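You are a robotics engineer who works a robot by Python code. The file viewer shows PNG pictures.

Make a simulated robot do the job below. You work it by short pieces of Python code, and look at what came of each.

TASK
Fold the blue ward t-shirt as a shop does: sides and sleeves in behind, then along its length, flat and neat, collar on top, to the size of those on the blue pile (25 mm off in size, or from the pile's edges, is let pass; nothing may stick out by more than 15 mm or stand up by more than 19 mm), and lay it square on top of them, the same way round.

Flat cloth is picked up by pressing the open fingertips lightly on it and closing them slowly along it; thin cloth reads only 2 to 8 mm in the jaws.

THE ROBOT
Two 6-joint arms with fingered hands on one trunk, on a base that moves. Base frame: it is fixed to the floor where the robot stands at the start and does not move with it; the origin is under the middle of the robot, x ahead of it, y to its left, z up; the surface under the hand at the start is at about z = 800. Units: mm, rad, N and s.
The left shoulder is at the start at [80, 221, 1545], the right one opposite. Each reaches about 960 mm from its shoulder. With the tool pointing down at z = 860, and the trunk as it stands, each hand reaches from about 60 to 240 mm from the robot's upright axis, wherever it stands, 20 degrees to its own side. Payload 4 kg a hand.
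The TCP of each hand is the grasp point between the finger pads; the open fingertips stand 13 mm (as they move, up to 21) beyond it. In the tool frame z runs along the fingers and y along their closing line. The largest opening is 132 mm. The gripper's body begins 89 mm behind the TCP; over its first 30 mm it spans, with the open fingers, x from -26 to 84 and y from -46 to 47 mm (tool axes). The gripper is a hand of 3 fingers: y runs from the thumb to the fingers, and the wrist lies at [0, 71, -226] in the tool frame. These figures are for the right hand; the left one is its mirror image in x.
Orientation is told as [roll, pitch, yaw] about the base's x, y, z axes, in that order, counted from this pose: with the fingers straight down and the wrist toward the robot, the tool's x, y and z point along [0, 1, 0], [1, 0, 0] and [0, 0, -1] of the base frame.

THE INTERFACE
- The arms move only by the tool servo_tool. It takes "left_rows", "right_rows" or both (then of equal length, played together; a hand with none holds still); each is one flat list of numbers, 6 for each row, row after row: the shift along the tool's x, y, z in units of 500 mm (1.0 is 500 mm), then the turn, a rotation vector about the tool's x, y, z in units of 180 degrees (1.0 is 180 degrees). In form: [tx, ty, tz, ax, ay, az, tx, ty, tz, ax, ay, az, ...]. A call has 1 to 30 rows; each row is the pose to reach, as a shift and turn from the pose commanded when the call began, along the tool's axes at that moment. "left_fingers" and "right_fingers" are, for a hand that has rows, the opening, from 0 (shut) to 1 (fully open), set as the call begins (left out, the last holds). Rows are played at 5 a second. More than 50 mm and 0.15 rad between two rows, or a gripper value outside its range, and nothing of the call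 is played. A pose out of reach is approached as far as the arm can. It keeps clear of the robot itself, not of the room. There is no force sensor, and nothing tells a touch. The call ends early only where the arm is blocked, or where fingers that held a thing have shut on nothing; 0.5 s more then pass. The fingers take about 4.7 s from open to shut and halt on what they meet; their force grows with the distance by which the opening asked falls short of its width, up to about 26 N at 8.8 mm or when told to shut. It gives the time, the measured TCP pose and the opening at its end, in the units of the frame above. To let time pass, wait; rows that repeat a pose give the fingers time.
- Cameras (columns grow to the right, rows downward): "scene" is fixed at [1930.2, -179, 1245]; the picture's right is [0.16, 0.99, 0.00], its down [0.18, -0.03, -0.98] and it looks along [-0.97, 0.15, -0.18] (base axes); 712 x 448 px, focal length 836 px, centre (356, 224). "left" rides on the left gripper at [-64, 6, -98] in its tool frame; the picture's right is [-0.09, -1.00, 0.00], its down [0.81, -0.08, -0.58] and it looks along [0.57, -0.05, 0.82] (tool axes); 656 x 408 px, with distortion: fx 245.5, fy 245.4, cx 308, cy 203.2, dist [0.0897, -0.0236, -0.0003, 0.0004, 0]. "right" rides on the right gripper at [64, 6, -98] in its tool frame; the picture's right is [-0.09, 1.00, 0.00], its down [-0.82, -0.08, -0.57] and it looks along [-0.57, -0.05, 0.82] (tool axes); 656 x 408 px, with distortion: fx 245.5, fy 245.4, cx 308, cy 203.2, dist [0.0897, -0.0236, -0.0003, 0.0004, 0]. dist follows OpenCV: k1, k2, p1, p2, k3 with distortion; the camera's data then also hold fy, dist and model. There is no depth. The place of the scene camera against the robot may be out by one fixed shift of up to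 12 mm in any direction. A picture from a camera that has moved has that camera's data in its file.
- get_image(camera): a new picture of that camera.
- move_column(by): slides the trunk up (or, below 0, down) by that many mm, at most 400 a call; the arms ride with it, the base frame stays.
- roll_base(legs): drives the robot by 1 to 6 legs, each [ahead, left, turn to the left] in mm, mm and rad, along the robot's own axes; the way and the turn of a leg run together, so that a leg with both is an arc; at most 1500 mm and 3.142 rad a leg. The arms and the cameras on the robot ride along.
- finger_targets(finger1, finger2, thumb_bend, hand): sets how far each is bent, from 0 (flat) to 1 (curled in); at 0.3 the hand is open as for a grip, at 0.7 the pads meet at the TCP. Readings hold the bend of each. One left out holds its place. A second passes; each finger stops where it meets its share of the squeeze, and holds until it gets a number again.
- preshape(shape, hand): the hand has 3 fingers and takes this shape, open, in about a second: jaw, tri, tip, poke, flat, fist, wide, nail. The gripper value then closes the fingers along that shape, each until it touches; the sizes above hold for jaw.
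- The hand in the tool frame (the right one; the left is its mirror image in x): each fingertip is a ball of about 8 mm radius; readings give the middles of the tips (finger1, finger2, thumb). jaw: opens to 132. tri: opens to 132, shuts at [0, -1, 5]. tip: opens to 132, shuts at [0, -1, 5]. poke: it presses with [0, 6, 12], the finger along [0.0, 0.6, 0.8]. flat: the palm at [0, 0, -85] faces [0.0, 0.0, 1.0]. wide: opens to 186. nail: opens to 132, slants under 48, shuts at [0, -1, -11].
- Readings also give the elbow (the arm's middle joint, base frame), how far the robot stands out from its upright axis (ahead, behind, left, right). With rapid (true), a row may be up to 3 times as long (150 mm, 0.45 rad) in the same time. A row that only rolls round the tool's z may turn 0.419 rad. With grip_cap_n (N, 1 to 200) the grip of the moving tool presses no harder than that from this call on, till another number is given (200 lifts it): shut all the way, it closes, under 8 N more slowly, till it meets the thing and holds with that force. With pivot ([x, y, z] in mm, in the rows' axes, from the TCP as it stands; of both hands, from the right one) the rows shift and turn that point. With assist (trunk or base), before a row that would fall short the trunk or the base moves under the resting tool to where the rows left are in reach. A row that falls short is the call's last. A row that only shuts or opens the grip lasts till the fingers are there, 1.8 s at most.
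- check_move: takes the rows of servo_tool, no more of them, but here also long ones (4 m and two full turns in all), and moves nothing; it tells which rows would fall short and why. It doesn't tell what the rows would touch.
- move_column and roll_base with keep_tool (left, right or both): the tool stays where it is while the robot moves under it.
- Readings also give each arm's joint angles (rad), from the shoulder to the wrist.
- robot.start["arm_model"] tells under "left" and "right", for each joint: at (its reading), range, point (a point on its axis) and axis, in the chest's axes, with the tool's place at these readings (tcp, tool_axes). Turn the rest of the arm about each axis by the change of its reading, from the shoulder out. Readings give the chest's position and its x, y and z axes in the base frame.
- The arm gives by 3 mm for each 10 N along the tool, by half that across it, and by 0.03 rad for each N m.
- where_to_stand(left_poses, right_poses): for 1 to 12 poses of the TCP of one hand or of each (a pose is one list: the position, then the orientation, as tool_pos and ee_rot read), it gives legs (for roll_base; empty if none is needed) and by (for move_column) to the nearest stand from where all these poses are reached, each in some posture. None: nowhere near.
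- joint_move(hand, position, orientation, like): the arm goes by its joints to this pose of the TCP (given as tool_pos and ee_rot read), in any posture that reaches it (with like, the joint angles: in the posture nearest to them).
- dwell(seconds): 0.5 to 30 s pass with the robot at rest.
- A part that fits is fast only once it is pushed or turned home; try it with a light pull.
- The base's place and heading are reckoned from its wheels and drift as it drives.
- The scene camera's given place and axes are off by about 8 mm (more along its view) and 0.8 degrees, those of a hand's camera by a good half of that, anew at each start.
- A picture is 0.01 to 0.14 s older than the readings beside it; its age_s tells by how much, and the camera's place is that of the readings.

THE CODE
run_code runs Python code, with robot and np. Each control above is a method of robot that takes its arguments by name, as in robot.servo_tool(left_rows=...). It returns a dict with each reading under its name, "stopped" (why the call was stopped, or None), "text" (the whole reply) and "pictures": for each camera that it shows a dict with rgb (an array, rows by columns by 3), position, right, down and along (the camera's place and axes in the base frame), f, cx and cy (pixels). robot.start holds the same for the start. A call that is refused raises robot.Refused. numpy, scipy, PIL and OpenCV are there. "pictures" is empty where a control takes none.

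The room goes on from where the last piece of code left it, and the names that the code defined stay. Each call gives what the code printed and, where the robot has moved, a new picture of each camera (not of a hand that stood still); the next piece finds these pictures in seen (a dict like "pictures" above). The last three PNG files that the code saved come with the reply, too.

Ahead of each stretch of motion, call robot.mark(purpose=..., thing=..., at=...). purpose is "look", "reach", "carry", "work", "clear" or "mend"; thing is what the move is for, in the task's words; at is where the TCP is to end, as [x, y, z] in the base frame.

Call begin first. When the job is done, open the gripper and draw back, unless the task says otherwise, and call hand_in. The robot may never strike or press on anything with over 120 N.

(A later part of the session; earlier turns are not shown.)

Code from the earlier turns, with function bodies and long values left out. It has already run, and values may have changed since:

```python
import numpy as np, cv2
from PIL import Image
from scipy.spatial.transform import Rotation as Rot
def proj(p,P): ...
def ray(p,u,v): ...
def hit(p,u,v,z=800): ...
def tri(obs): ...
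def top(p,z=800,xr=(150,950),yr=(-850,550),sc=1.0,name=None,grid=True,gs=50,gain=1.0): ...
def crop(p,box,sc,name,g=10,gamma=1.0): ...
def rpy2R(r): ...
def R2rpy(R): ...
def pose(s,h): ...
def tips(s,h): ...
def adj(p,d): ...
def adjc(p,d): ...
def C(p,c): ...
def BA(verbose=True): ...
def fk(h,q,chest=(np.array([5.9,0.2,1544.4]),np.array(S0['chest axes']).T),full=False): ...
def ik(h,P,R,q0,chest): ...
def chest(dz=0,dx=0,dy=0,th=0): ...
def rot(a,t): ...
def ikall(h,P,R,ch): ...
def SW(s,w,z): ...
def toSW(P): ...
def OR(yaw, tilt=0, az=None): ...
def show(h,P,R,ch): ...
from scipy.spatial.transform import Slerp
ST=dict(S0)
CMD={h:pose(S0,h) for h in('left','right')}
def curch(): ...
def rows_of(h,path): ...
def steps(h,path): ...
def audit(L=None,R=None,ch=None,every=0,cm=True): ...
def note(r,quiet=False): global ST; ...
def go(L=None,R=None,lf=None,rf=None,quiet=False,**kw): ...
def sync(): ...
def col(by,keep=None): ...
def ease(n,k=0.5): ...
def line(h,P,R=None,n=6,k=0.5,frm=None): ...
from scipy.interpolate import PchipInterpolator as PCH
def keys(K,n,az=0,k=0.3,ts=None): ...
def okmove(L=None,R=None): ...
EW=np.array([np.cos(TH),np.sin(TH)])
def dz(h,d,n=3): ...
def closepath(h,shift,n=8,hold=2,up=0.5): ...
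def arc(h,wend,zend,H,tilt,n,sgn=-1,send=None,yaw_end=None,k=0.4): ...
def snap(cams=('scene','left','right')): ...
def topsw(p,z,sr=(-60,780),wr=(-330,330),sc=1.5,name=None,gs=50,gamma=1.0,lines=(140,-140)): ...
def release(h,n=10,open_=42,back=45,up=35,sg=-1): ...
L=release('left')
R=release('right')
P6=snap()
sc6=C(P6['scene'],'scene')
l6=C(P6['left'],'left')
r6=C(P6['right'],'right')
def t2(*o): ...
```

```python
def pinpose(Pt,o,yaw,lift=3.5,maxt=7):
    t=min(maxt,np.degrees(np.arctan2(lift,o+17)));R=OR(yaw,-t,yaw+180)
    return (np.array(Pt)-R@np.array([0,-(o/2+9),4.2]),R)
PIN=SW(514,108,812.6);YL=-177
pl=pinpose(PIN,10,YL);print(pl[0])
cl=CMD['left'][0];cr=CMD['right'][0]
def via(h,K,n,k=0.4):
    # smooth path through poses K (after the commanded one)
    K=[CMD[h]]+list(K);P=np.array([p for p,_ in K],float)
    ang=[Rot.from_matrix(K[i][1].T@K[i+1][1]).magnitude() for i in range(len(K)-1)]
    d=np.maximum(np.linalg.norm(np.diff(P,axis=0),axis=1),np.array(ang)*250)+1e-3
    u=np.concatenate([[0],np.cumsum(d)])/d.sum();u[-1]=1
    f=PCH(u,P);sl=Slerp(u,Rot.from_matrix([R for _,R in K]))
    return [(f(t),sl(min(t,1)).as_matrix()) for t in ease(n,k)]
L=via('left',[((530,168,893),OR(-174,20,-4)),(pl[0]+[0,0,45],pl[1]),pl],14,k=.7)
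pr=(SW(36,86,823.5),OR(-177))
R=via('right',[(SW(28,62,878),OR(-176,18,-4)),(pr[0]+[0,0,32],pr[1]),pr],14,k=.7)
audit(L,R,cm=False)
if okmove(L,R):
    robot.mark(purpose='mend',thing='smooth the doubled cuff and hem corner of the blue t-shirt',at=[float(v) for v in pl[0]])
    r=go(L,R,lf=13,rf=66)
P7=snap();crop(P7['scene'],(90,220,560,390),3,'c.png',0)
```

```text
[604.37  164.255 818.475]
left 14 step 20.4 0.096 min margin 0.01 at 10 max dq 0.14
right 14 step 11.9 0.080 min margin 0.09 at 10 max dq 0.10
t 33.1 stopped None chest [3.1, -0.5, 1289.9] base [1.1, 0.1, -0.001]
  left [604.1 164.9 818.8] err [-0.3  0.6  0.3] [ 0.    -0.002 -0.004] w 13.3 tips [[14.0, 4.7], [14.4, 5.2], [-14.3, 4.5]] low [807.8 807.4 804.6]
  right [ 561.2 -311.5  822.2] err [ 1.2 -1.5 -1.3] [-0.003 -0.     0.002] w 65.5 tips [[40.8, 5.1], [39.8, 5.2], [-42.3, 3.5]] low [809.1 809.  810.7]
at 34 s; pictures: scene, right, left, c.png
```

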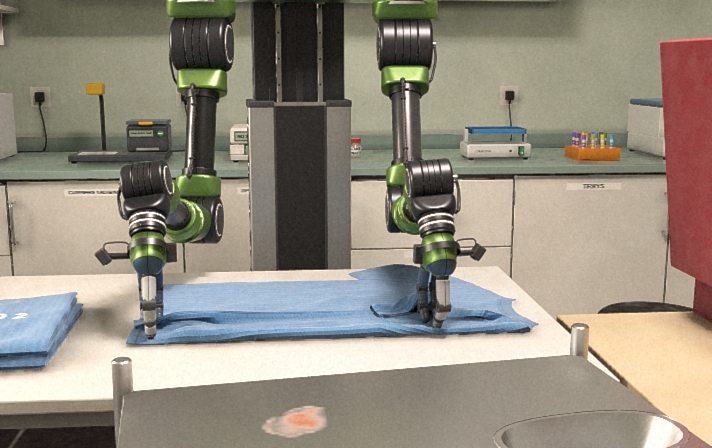

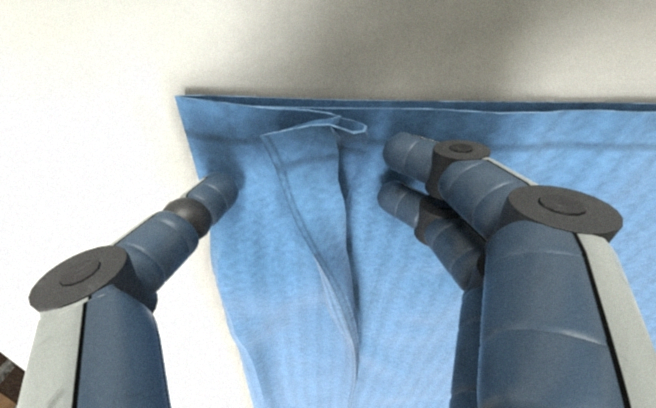

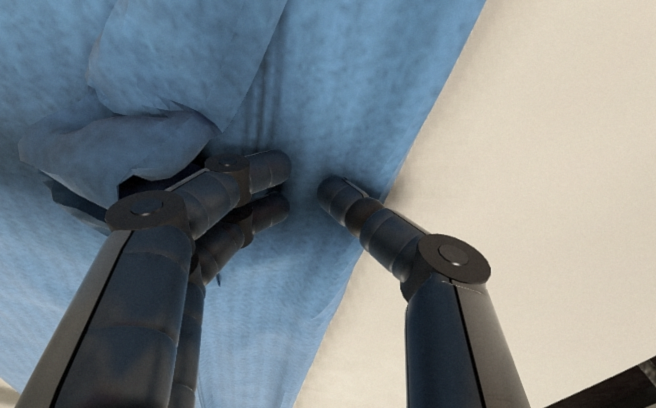

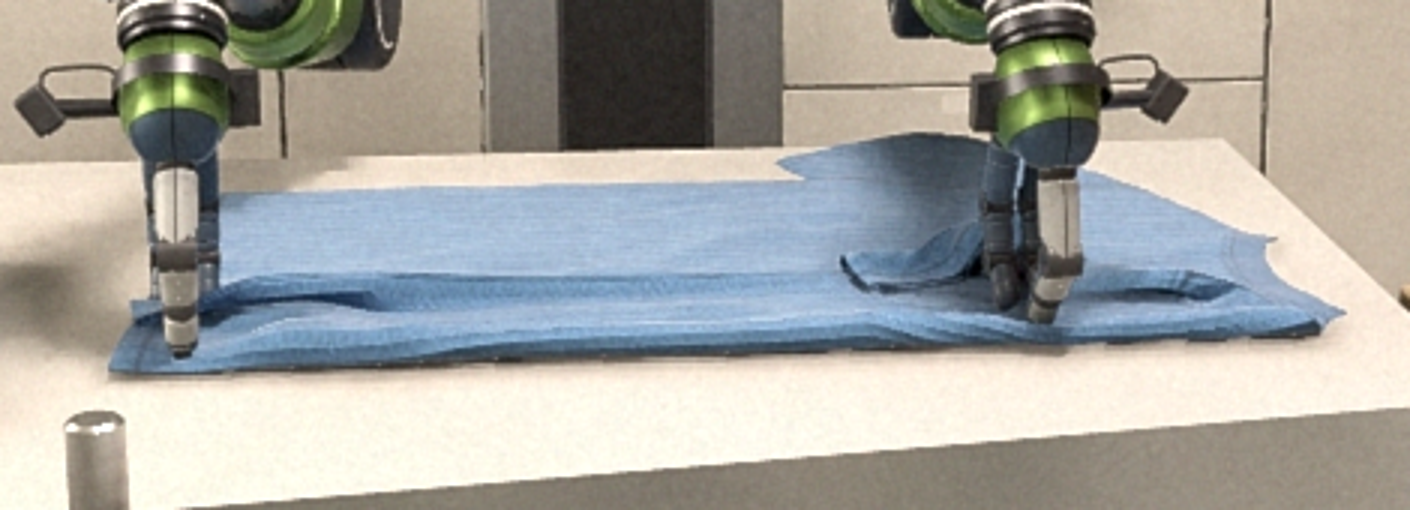

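```python
PIN=SW(514,108,811.8)
def pinpath(Pt,o0,o1,yaw,hold=1):
    n=int(np.ceil(abs(o1-o0)/5.6));return [pinpose(Pt,o0+np.sign(o1-o0)*min(abs(o1-o0),5.6*(i+1)),yaw) for i in range(n+hold)]
L=pinpath(PIN,12,80,YL);R=line('right',SW(34,22,823),None,len(L),k=.2)
if okmove(L,R): r=go(L,R,lf=80)
P8=snap();crop(P8['scene'],(90,220,560,390),3,'c.png',0)
```

```text
t 37.3 stopped None chest [2.4, -0.5, 1289.8] base [1.1, 0.1, -0.001]
  left [568.4 162.9 817.9] err [-0.6  0.5  0.1] [ 0.002 -0.003 -0.004] w 42.4 tips [[25.5, 5.2], [26.5, 4.3], [-34.6, 3.8]] low [805.6 806.5 805. ]
  right [ 497.1 -308.7  820.9] err [ 1.1 -1.5 -2.1] [-0.003 -0.002  0.002] w 65.5 tips [[40.8, 5.1], [39.8, 5.2], [-42.3, 3.5]] low [807.8 807.6 809.5]
at 38 s; pictures: scene, right, left, c.png
```

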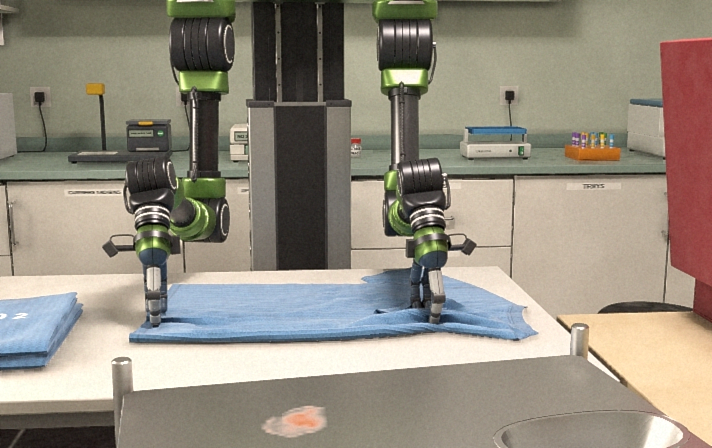

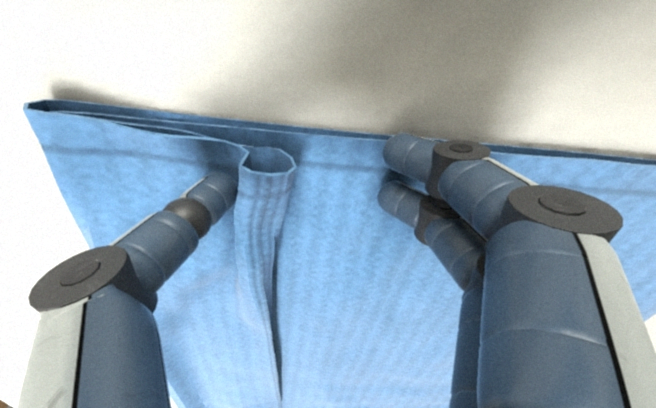

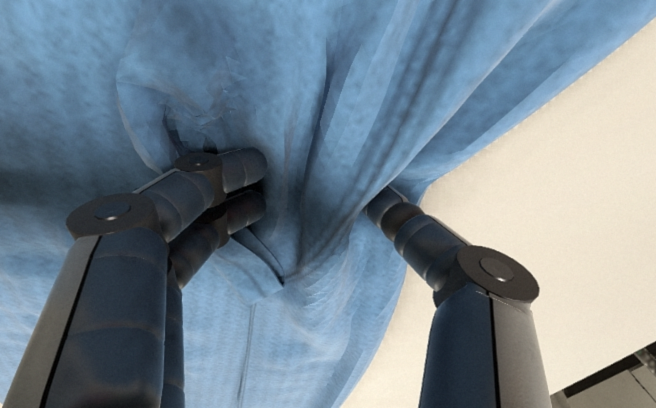

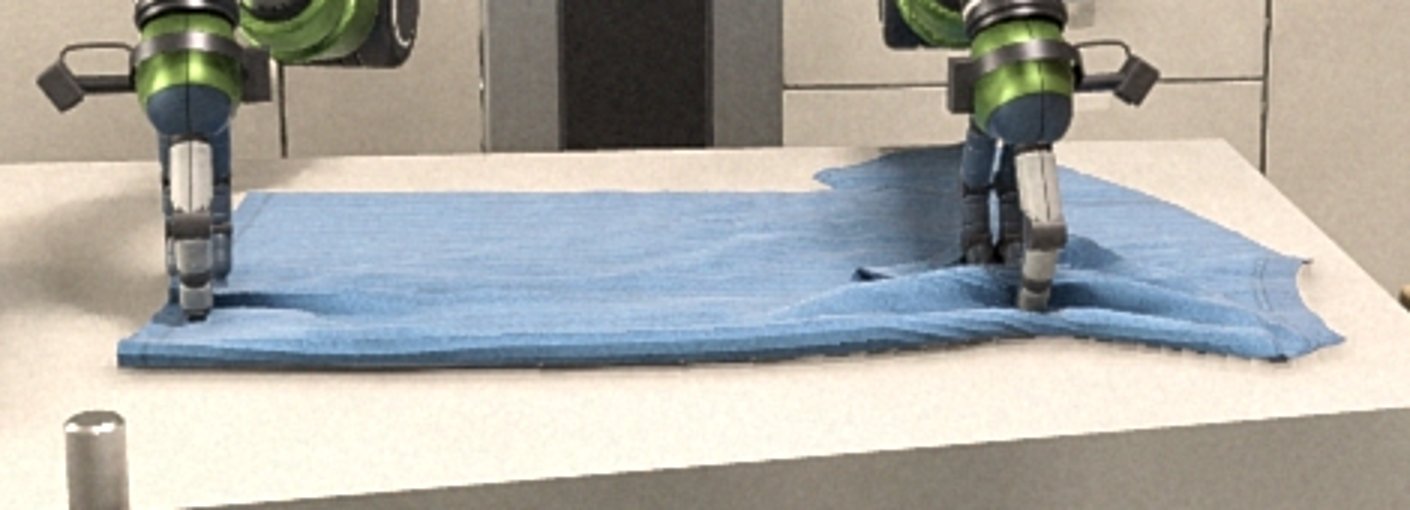

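```python
print(r['text'])
g=robot.get_image(camera='left');print(g['text'])
topsw(C(P8['scene'],'scene'),803,name='a.png',wr=(-420,260))
topsw(C(P7['scene'],'scene'),803,name='b.png',wr=(-420,260))
Image.fromarray(g['pictures']['left']['rgb']).resize((1312,816),Image.BICUBIC).save('c.png')
```

```text
time: 37.3
left_tool_pos: [568.4, 162.9, 817.9]
left_ee_rot: [-0.002, -0.033, -3.093]
left_gripper_width: 42.4
left_shape: jaw
left_bend: [0.59, 0.59, 0.55]
left_fingertips: [[-11.8, 25.5, 5.2], [12.1, 26.5, 4.3], [-0.1, -34.6, 3.8]]
left_joint angles: [-0.143, 0.18, 0.0, 1.854, -0.122, -1.377, -2.967]
left_elbow: [184.0, 206.0, 928.0]
right_tool_pos: [497.1, -308.7, 820.9]
right_ee_rot: [0.003, 0.002, -3.087]
right_gripper_width: 65.5
right_shape: jaw
right_bend: [0.5, 0.5, 0.5]
right_fingertips: [[11.5, 40.8, 5.1], [-12.0, 39.8, 5.2], [-0.5, -42.3, 3.5]]
right_joint angles: [0.257, 0.0, 0.0, 2.075, 0.197, -1.401, 2.866]
right_elbow: [117.0, -231.0, 915.0]
left joints allow a turn about the tool's z of: [0.0, -1.396]
right joints allow a turn about the tool's z of: [0.0, -1.222]
trunk travel left (down, up): [-542.0, 298.0]
robot x, y, heading: [1.1, 0.1, -0.001]
stands out: [640.0, 290.0, 300.0, 400.0]
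chest position: [2.4, -0.5, 1289.8]
chest axes: [[1.0, 0.0, -0.0019], [0.0, 1.0, 0.0004], [0.0019, -0.0004, 1.0]]
taken
at 38 s; pictures: a.png, b.png, c.png
```

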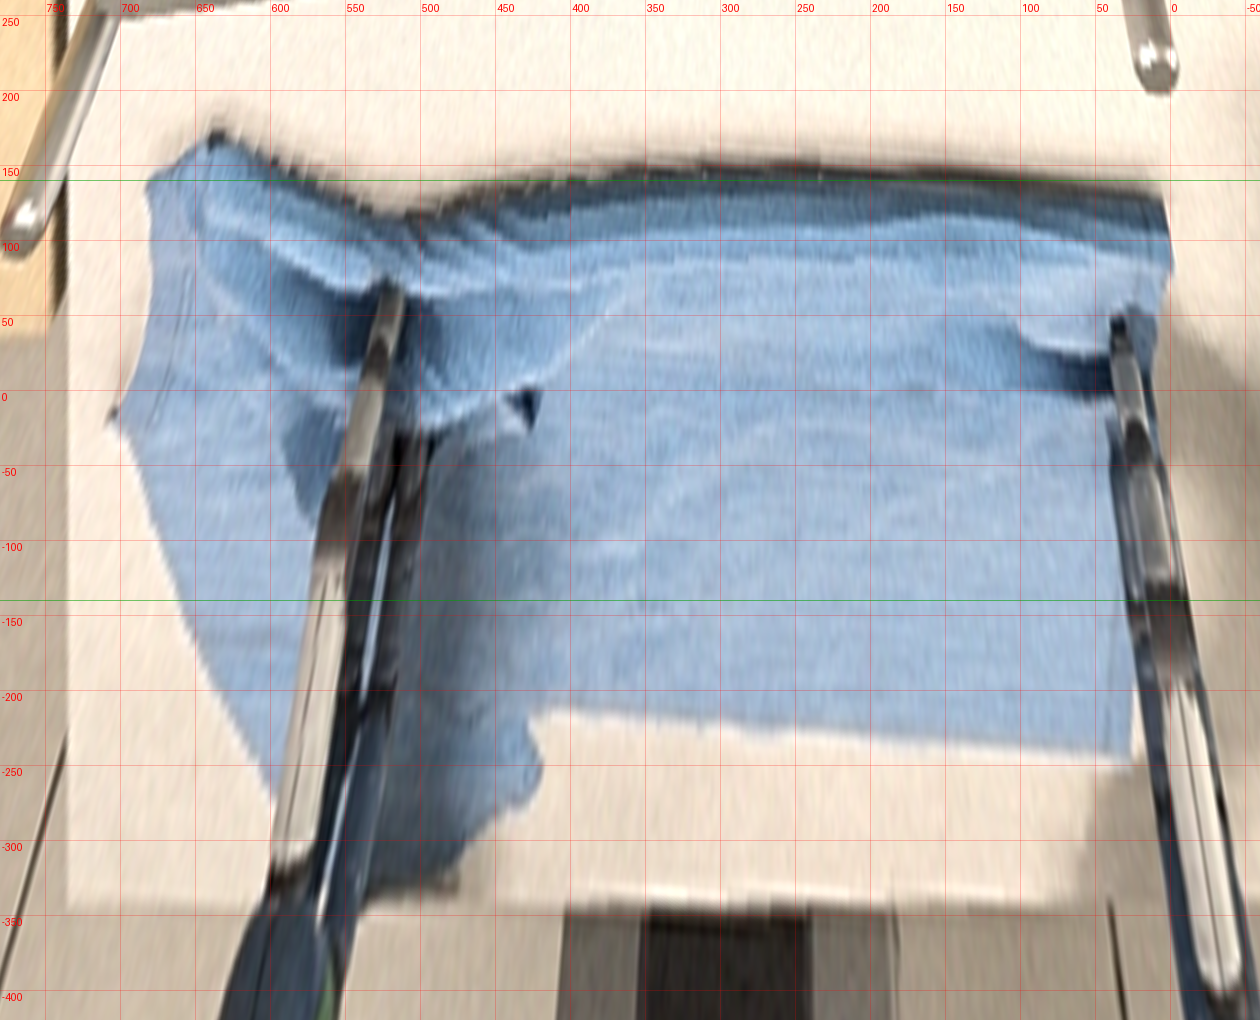

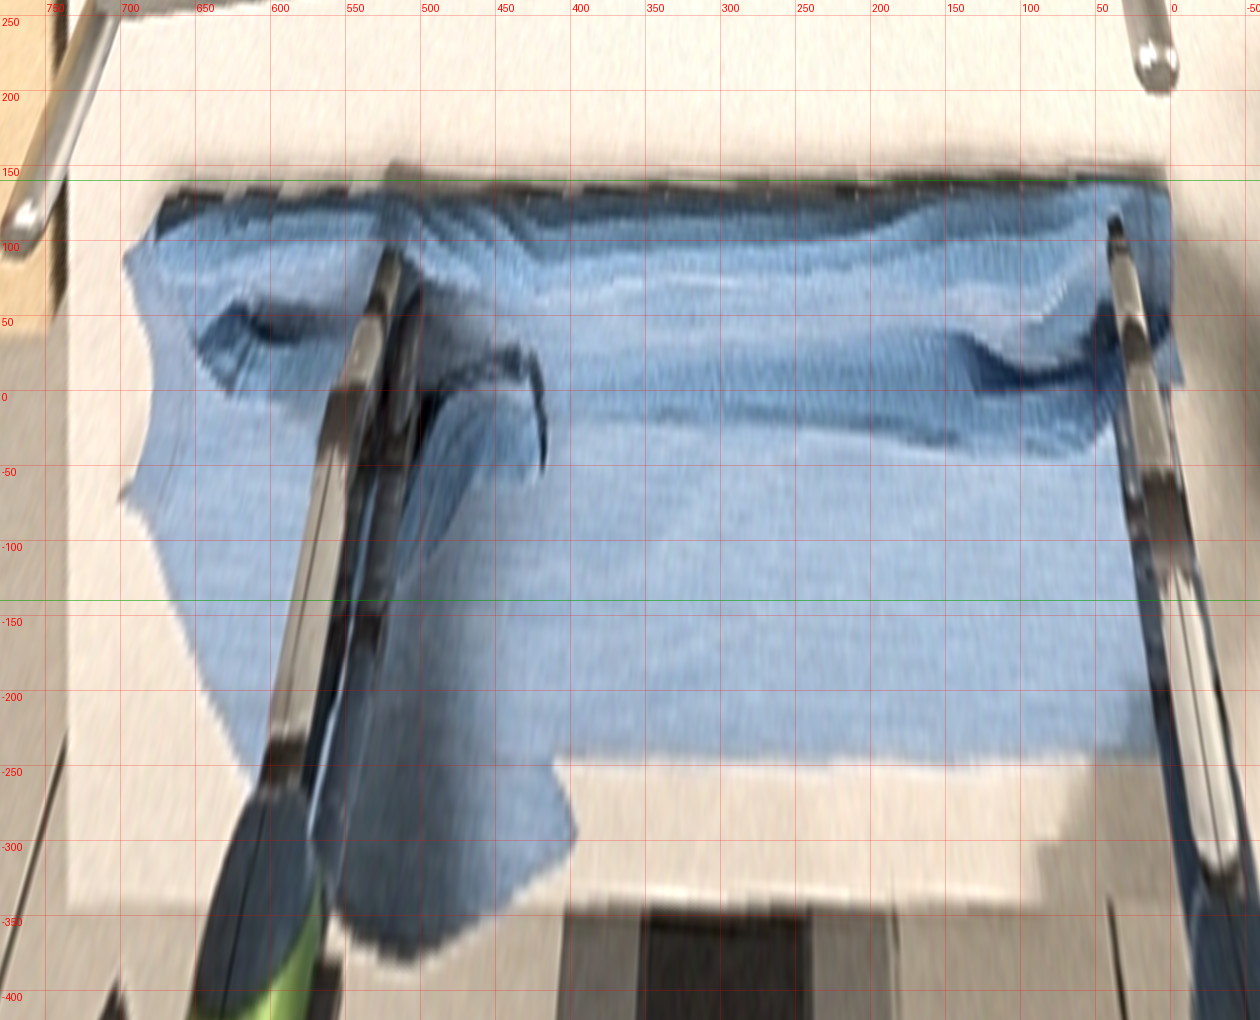

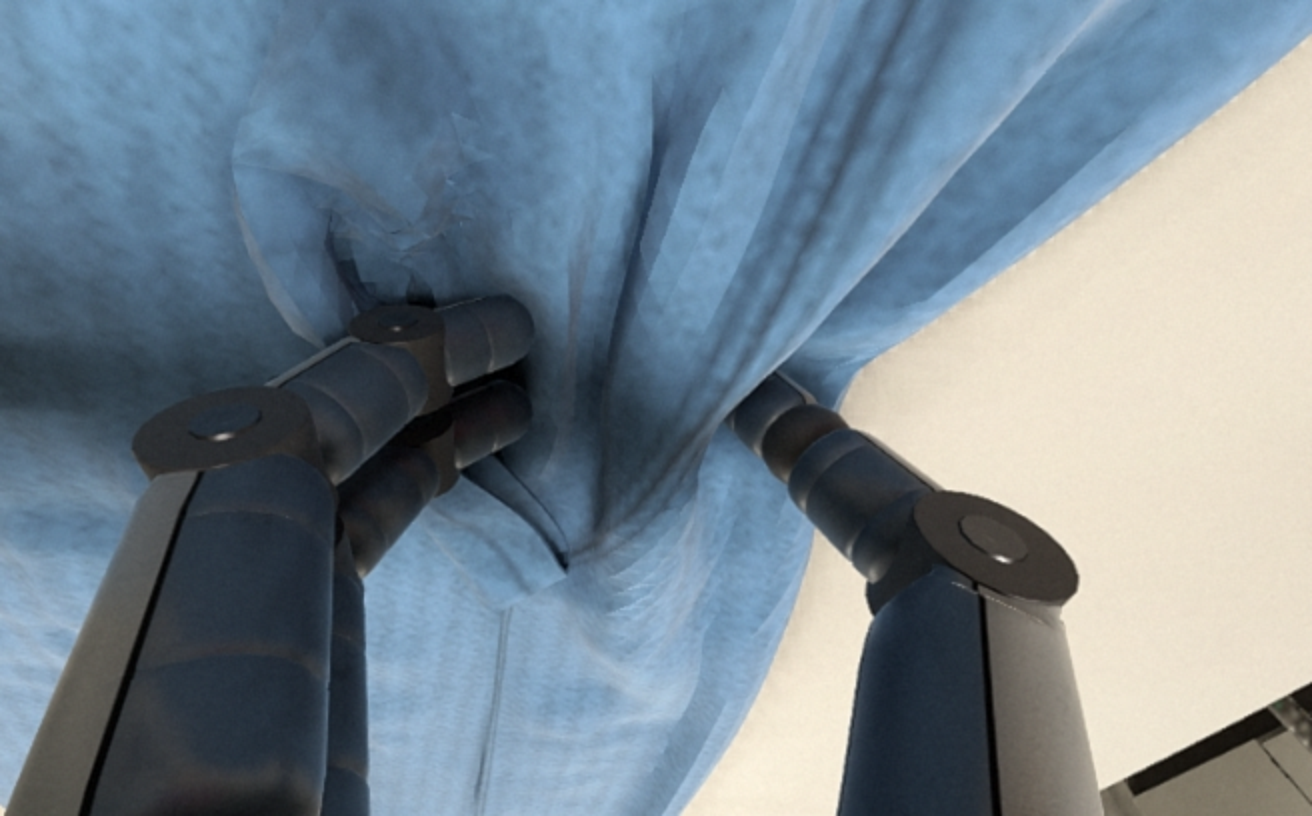

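```python
robot.mark(purpose='mend',thing='draw the ridge in the sleeve of the blue t-shirt flat',at=[float(v) for v in CMD['left'][0]])
r=robot.finger_targets(thumb_bend=0.3,hand='left');note(r);print(ST['left_bend'])
P9=snap();crop(P9['scene'],(90,220,560,390),3,'c.png',0)
Image.fromarray(P9['left']['rgb']).resize((1312,816),Image.BICUBIC).save('a.png')
```

```text
t 39.2 stopped None chest [2.1, -0.5, 1289.7] base [1.1, 0.1, -0.001]
  left [568.1 162.8 818. ] err [-0.9  0.4  0.2] [ 0.003 -0.01  -0.004] w 86.3 tips [[25.5, 5.2], [26.5, 4.3], [-75.4, 4.7]] low [805.5 806.4 803.3]
  right [ 497.1 -308.7  820.9] err [ 1.1 -1.5 -2.1] [-0.003 -0.002  0.002] w 65.5 tips [[40.8, 5.1], [39.8, 5.2], [-42.3, 3.5]] low [807.8 807.6 809.5]
[0.59, 0.59, 0.3]
at 41 s; pictures: scene, left, c.png, a.png
```

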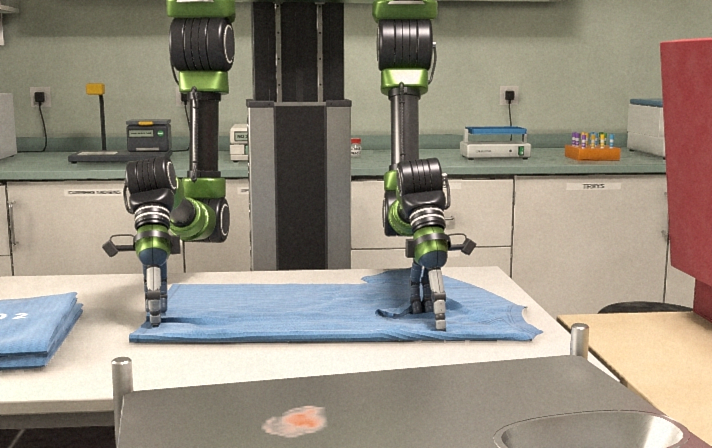

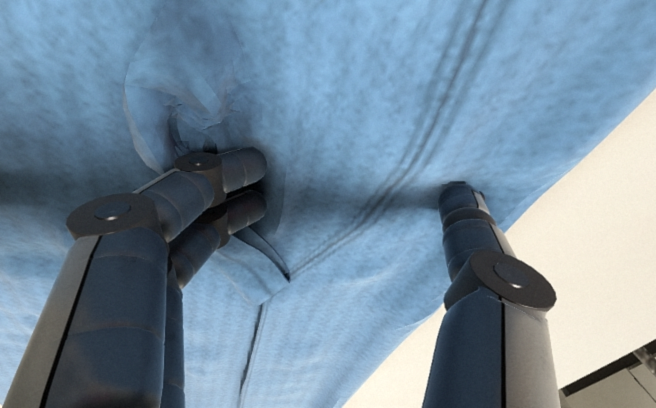

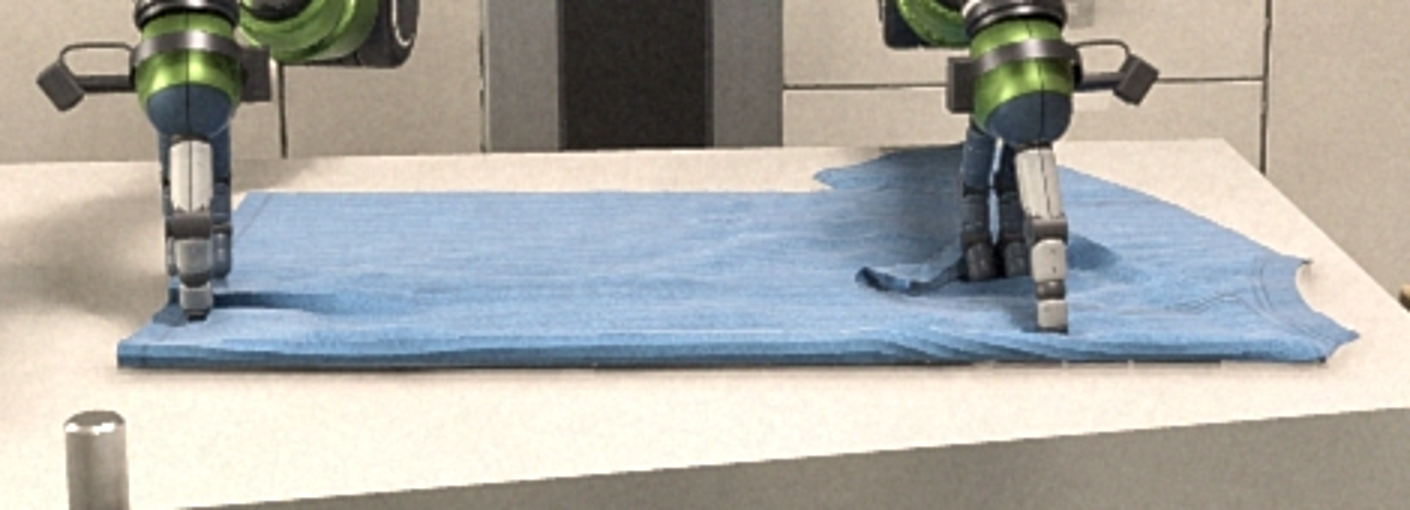

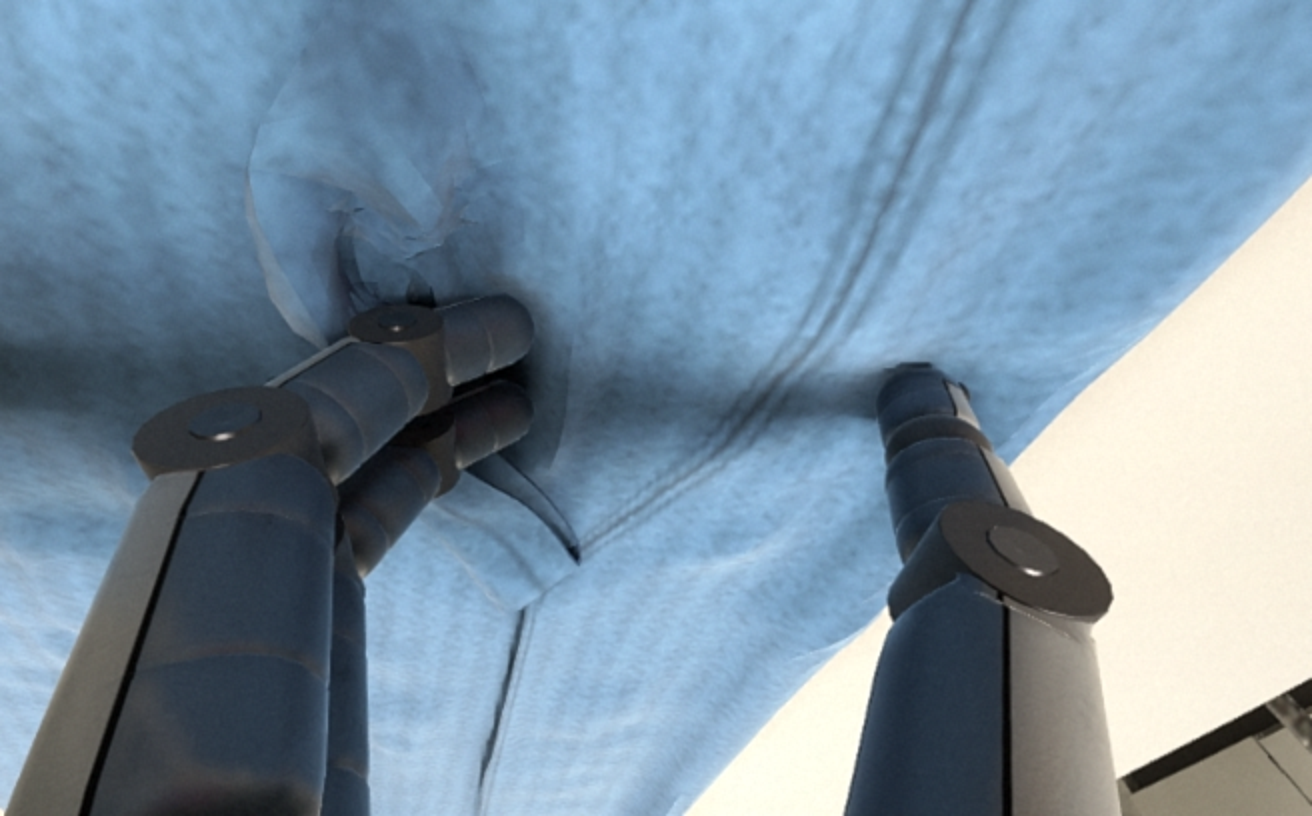

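```python
robot.mark(purpose='mend',thing='stroke the cuff of the blue t-shirt flat',at=[float(v) for v in CMD['left'][0]])
r=robot.finger_targets(finger1=0.15,finger2=0.15,hand='left');note(r);print(ST['left_bend'])
P9=snap();crop(P9['scene'],(90,220,560,390),3,'c.png',0)
Image.fromarray(P9['left']['rgb']).resize((1312,816),Image.BICUBIC).save('a.png')
```

```text
t 43.0 stopped None chest [2.1, -0.5, 1289.8] base [1.1, 0.1, -0.001]
  left [568.  162.8 817.9] err [-1.   0.4  0.1] [ 0.002 -0.008 -0.004] w 137.5 tips [[76.9, 1.2], [75.8, 2.1], [-75.4, 4.7]] low [810.9 809.9 803.1]
  right [ 497.  -308.7  821. ] err [ 1.  -1.5 -2. ] [-0.003 -0.002  0.002] w 65.5 tips [[40.8, 5.1], [39.8, 5.2], [-42.3, 3.5]] low [807.9 807.7 809.6]
[0.28, 0.29, 0.29]
at 44 s; pictures: scene, left, c.png, a.png
```

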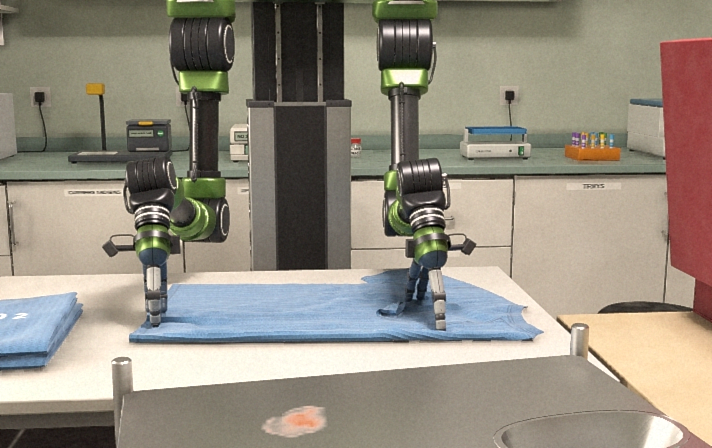

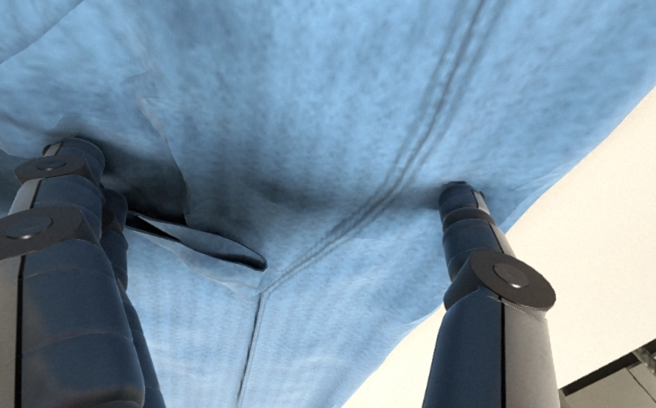

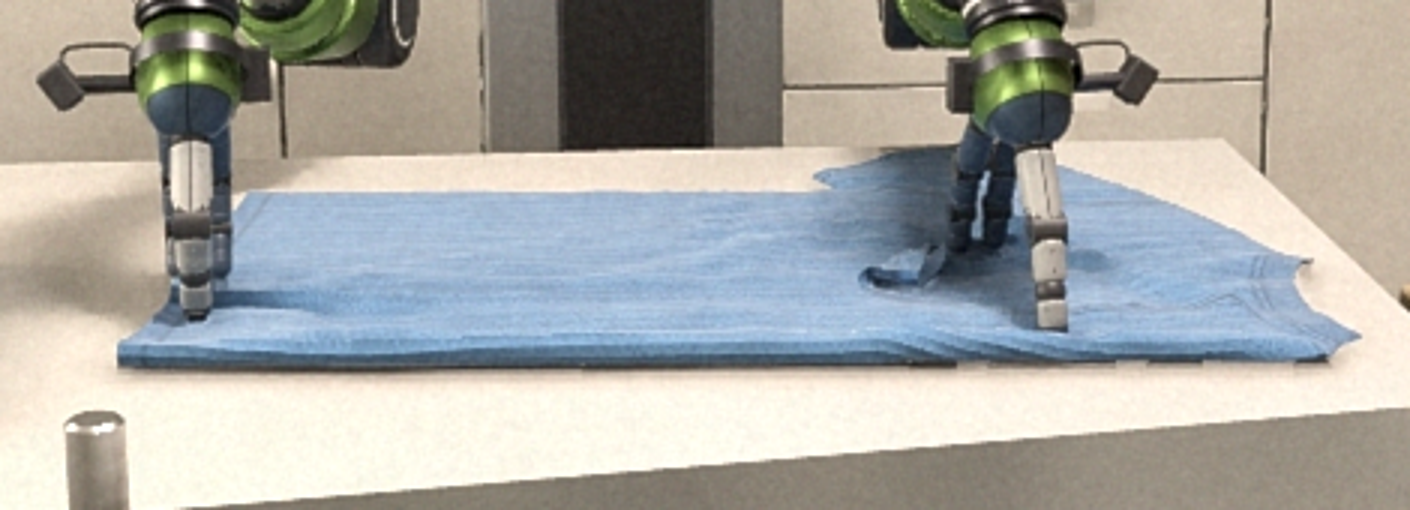

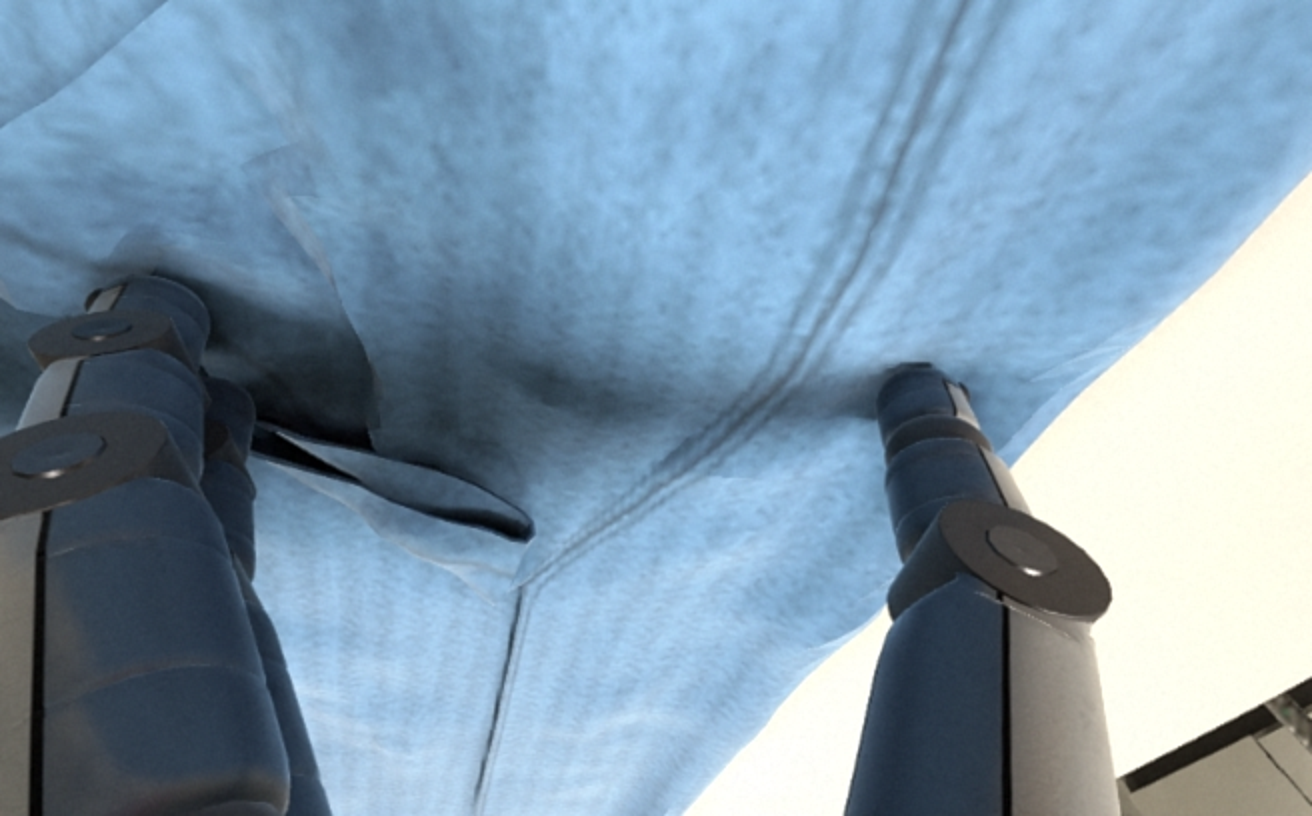

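```python
cl,Rl=CMD['left'];cr,Rr=CMD['right']
L=via('left',[(cl+[0,0,25],Rl),(cl+[5,-25,95],OR(-170))],12)
R=via('right',[(SW(36,-10,824),Rr),(SW(38,-30,832),Rr),(SW(42,-35,900),Rr)],12,k=.3)
if okmove(L,R):
    robot.mark(purpose='mend',thing='stroke the hem corner of the blue t-shirt flat',at=[float(v) for v in R[-1][0]])
    r=go(L,R)
P10=snap();crop(P10['scene'],(90,220,560,390),3,'c.png',0)
Image.fromarray(P10['left']['rgb']).resize((1312,816),Image.BICUBIC).save('a.png')
```

```text
t 46.8 stopped None chest [2.6, -0.5, 1289.8] base [1.1, 0.1, -0.001]
  left [573.3 137.7 911.9] err [-0.7  0.3 -0.9] [-0.002  0.002 -0.004] w 150.2 tips [[88.5, -3.6], [88.5, -2.0], [-75.4, 4.7]] low [907.7 906.1 899. ]
  right [ 441.  -296.1  898.3] err [ 1.3 -1.1 -1.7] [-0.005 -0.002  0.002] w 65.5 tips [[40.8, 5.1], [39.8, 5.2], [-42.3, 3.5]] low [885.2 885.  886.9]
at 47 s; pictures: scene, right, left, c.png, a.png
```

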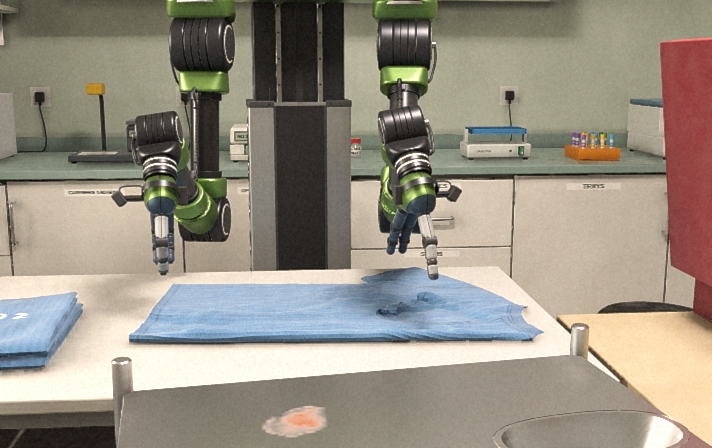

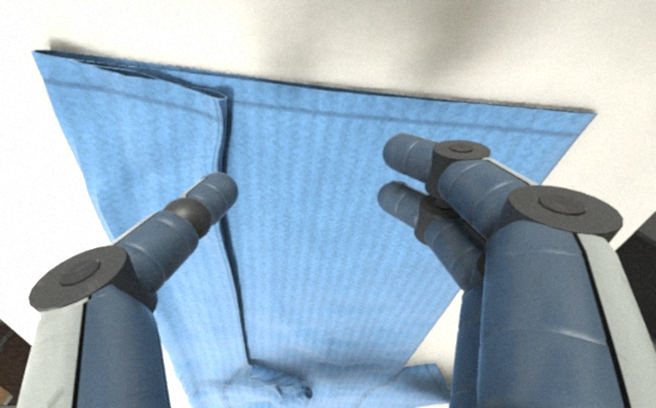

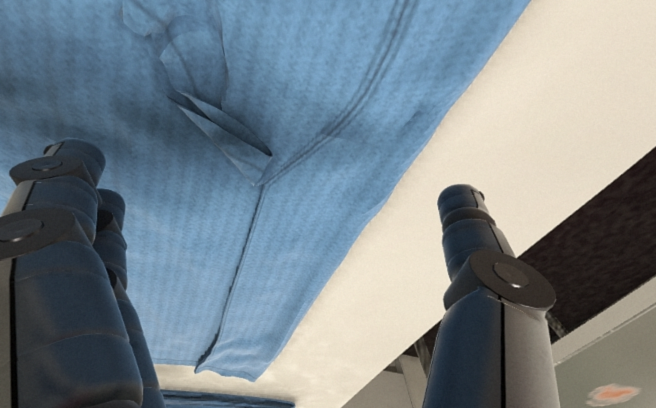

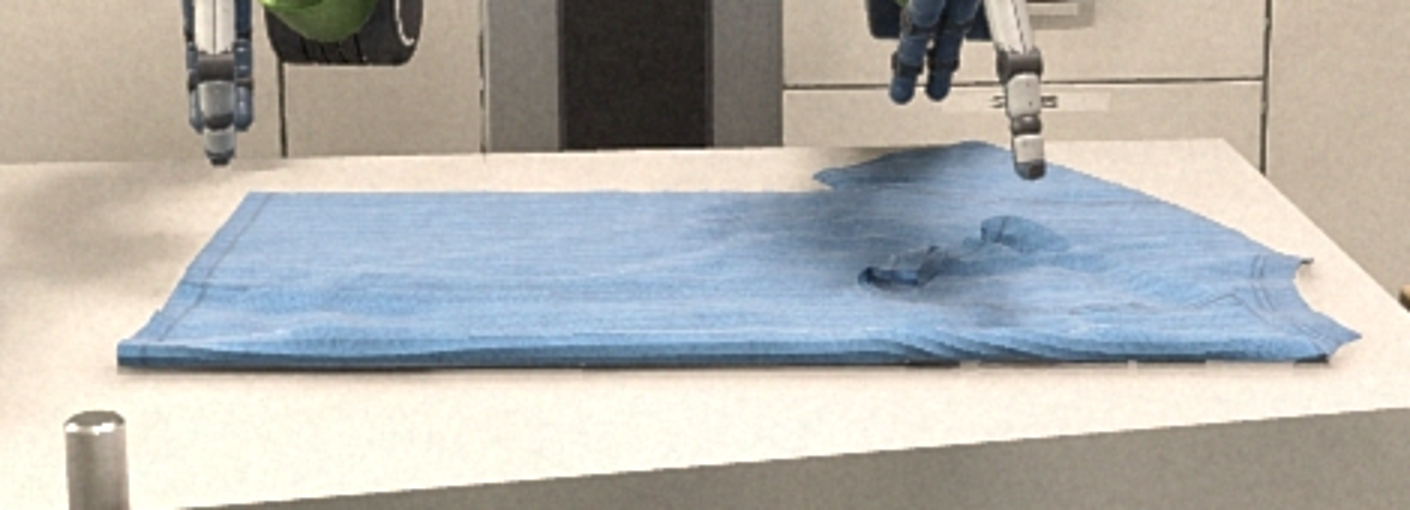

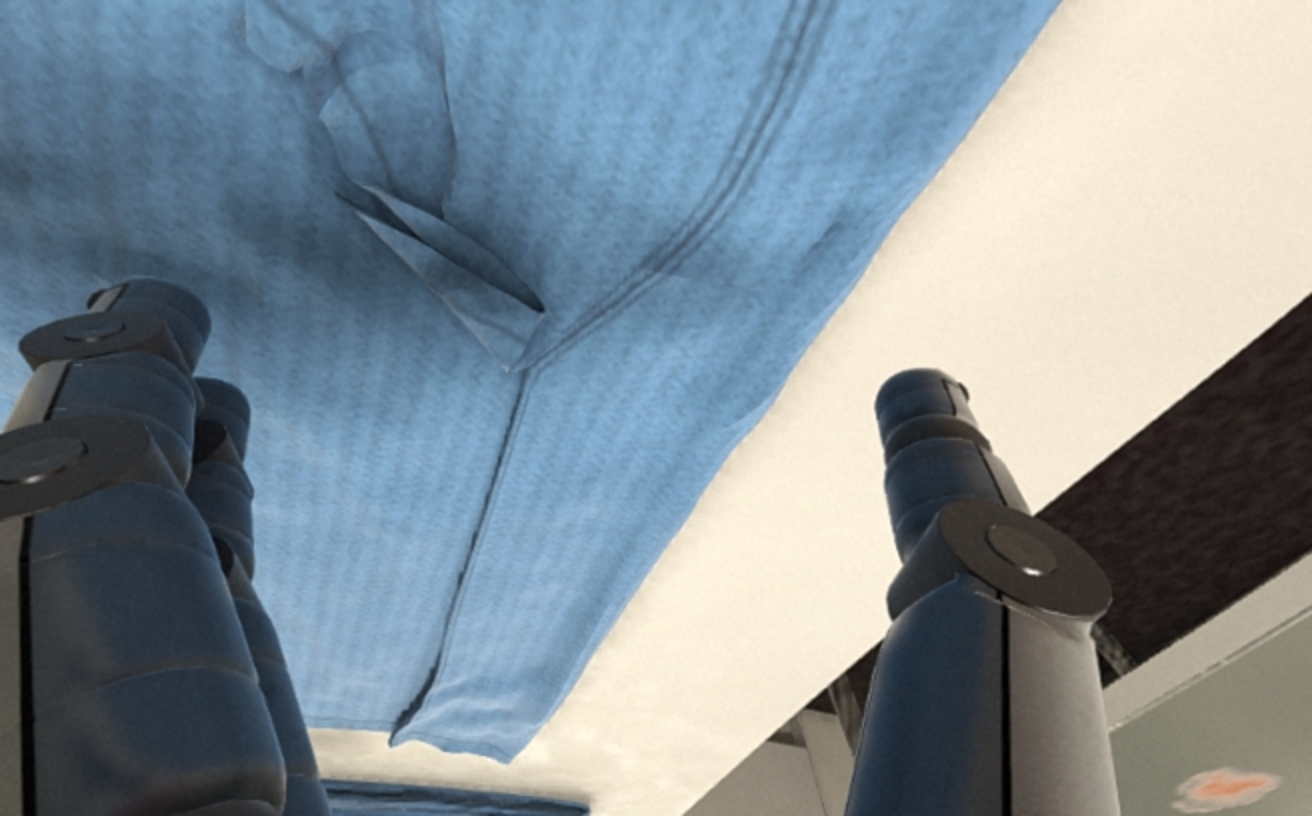

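```python
topsw(C(P10['left'],'left'),808,sr=(330,620),wr=(-100,200),sc=3.5,name='a.png',gs=20,gamma=1.3,lines=())
topsw(C(P10['right'],'right'),805,sr=(-40,620),wr=(-380,220),sc=1.7,name='b.png',lines=())
crop(P10['scene'],(355,260,475,330),10,'c.png',10,gamma=1.5)
```

```text
at 47 s; pictures: a.png, b.png, c.png
```

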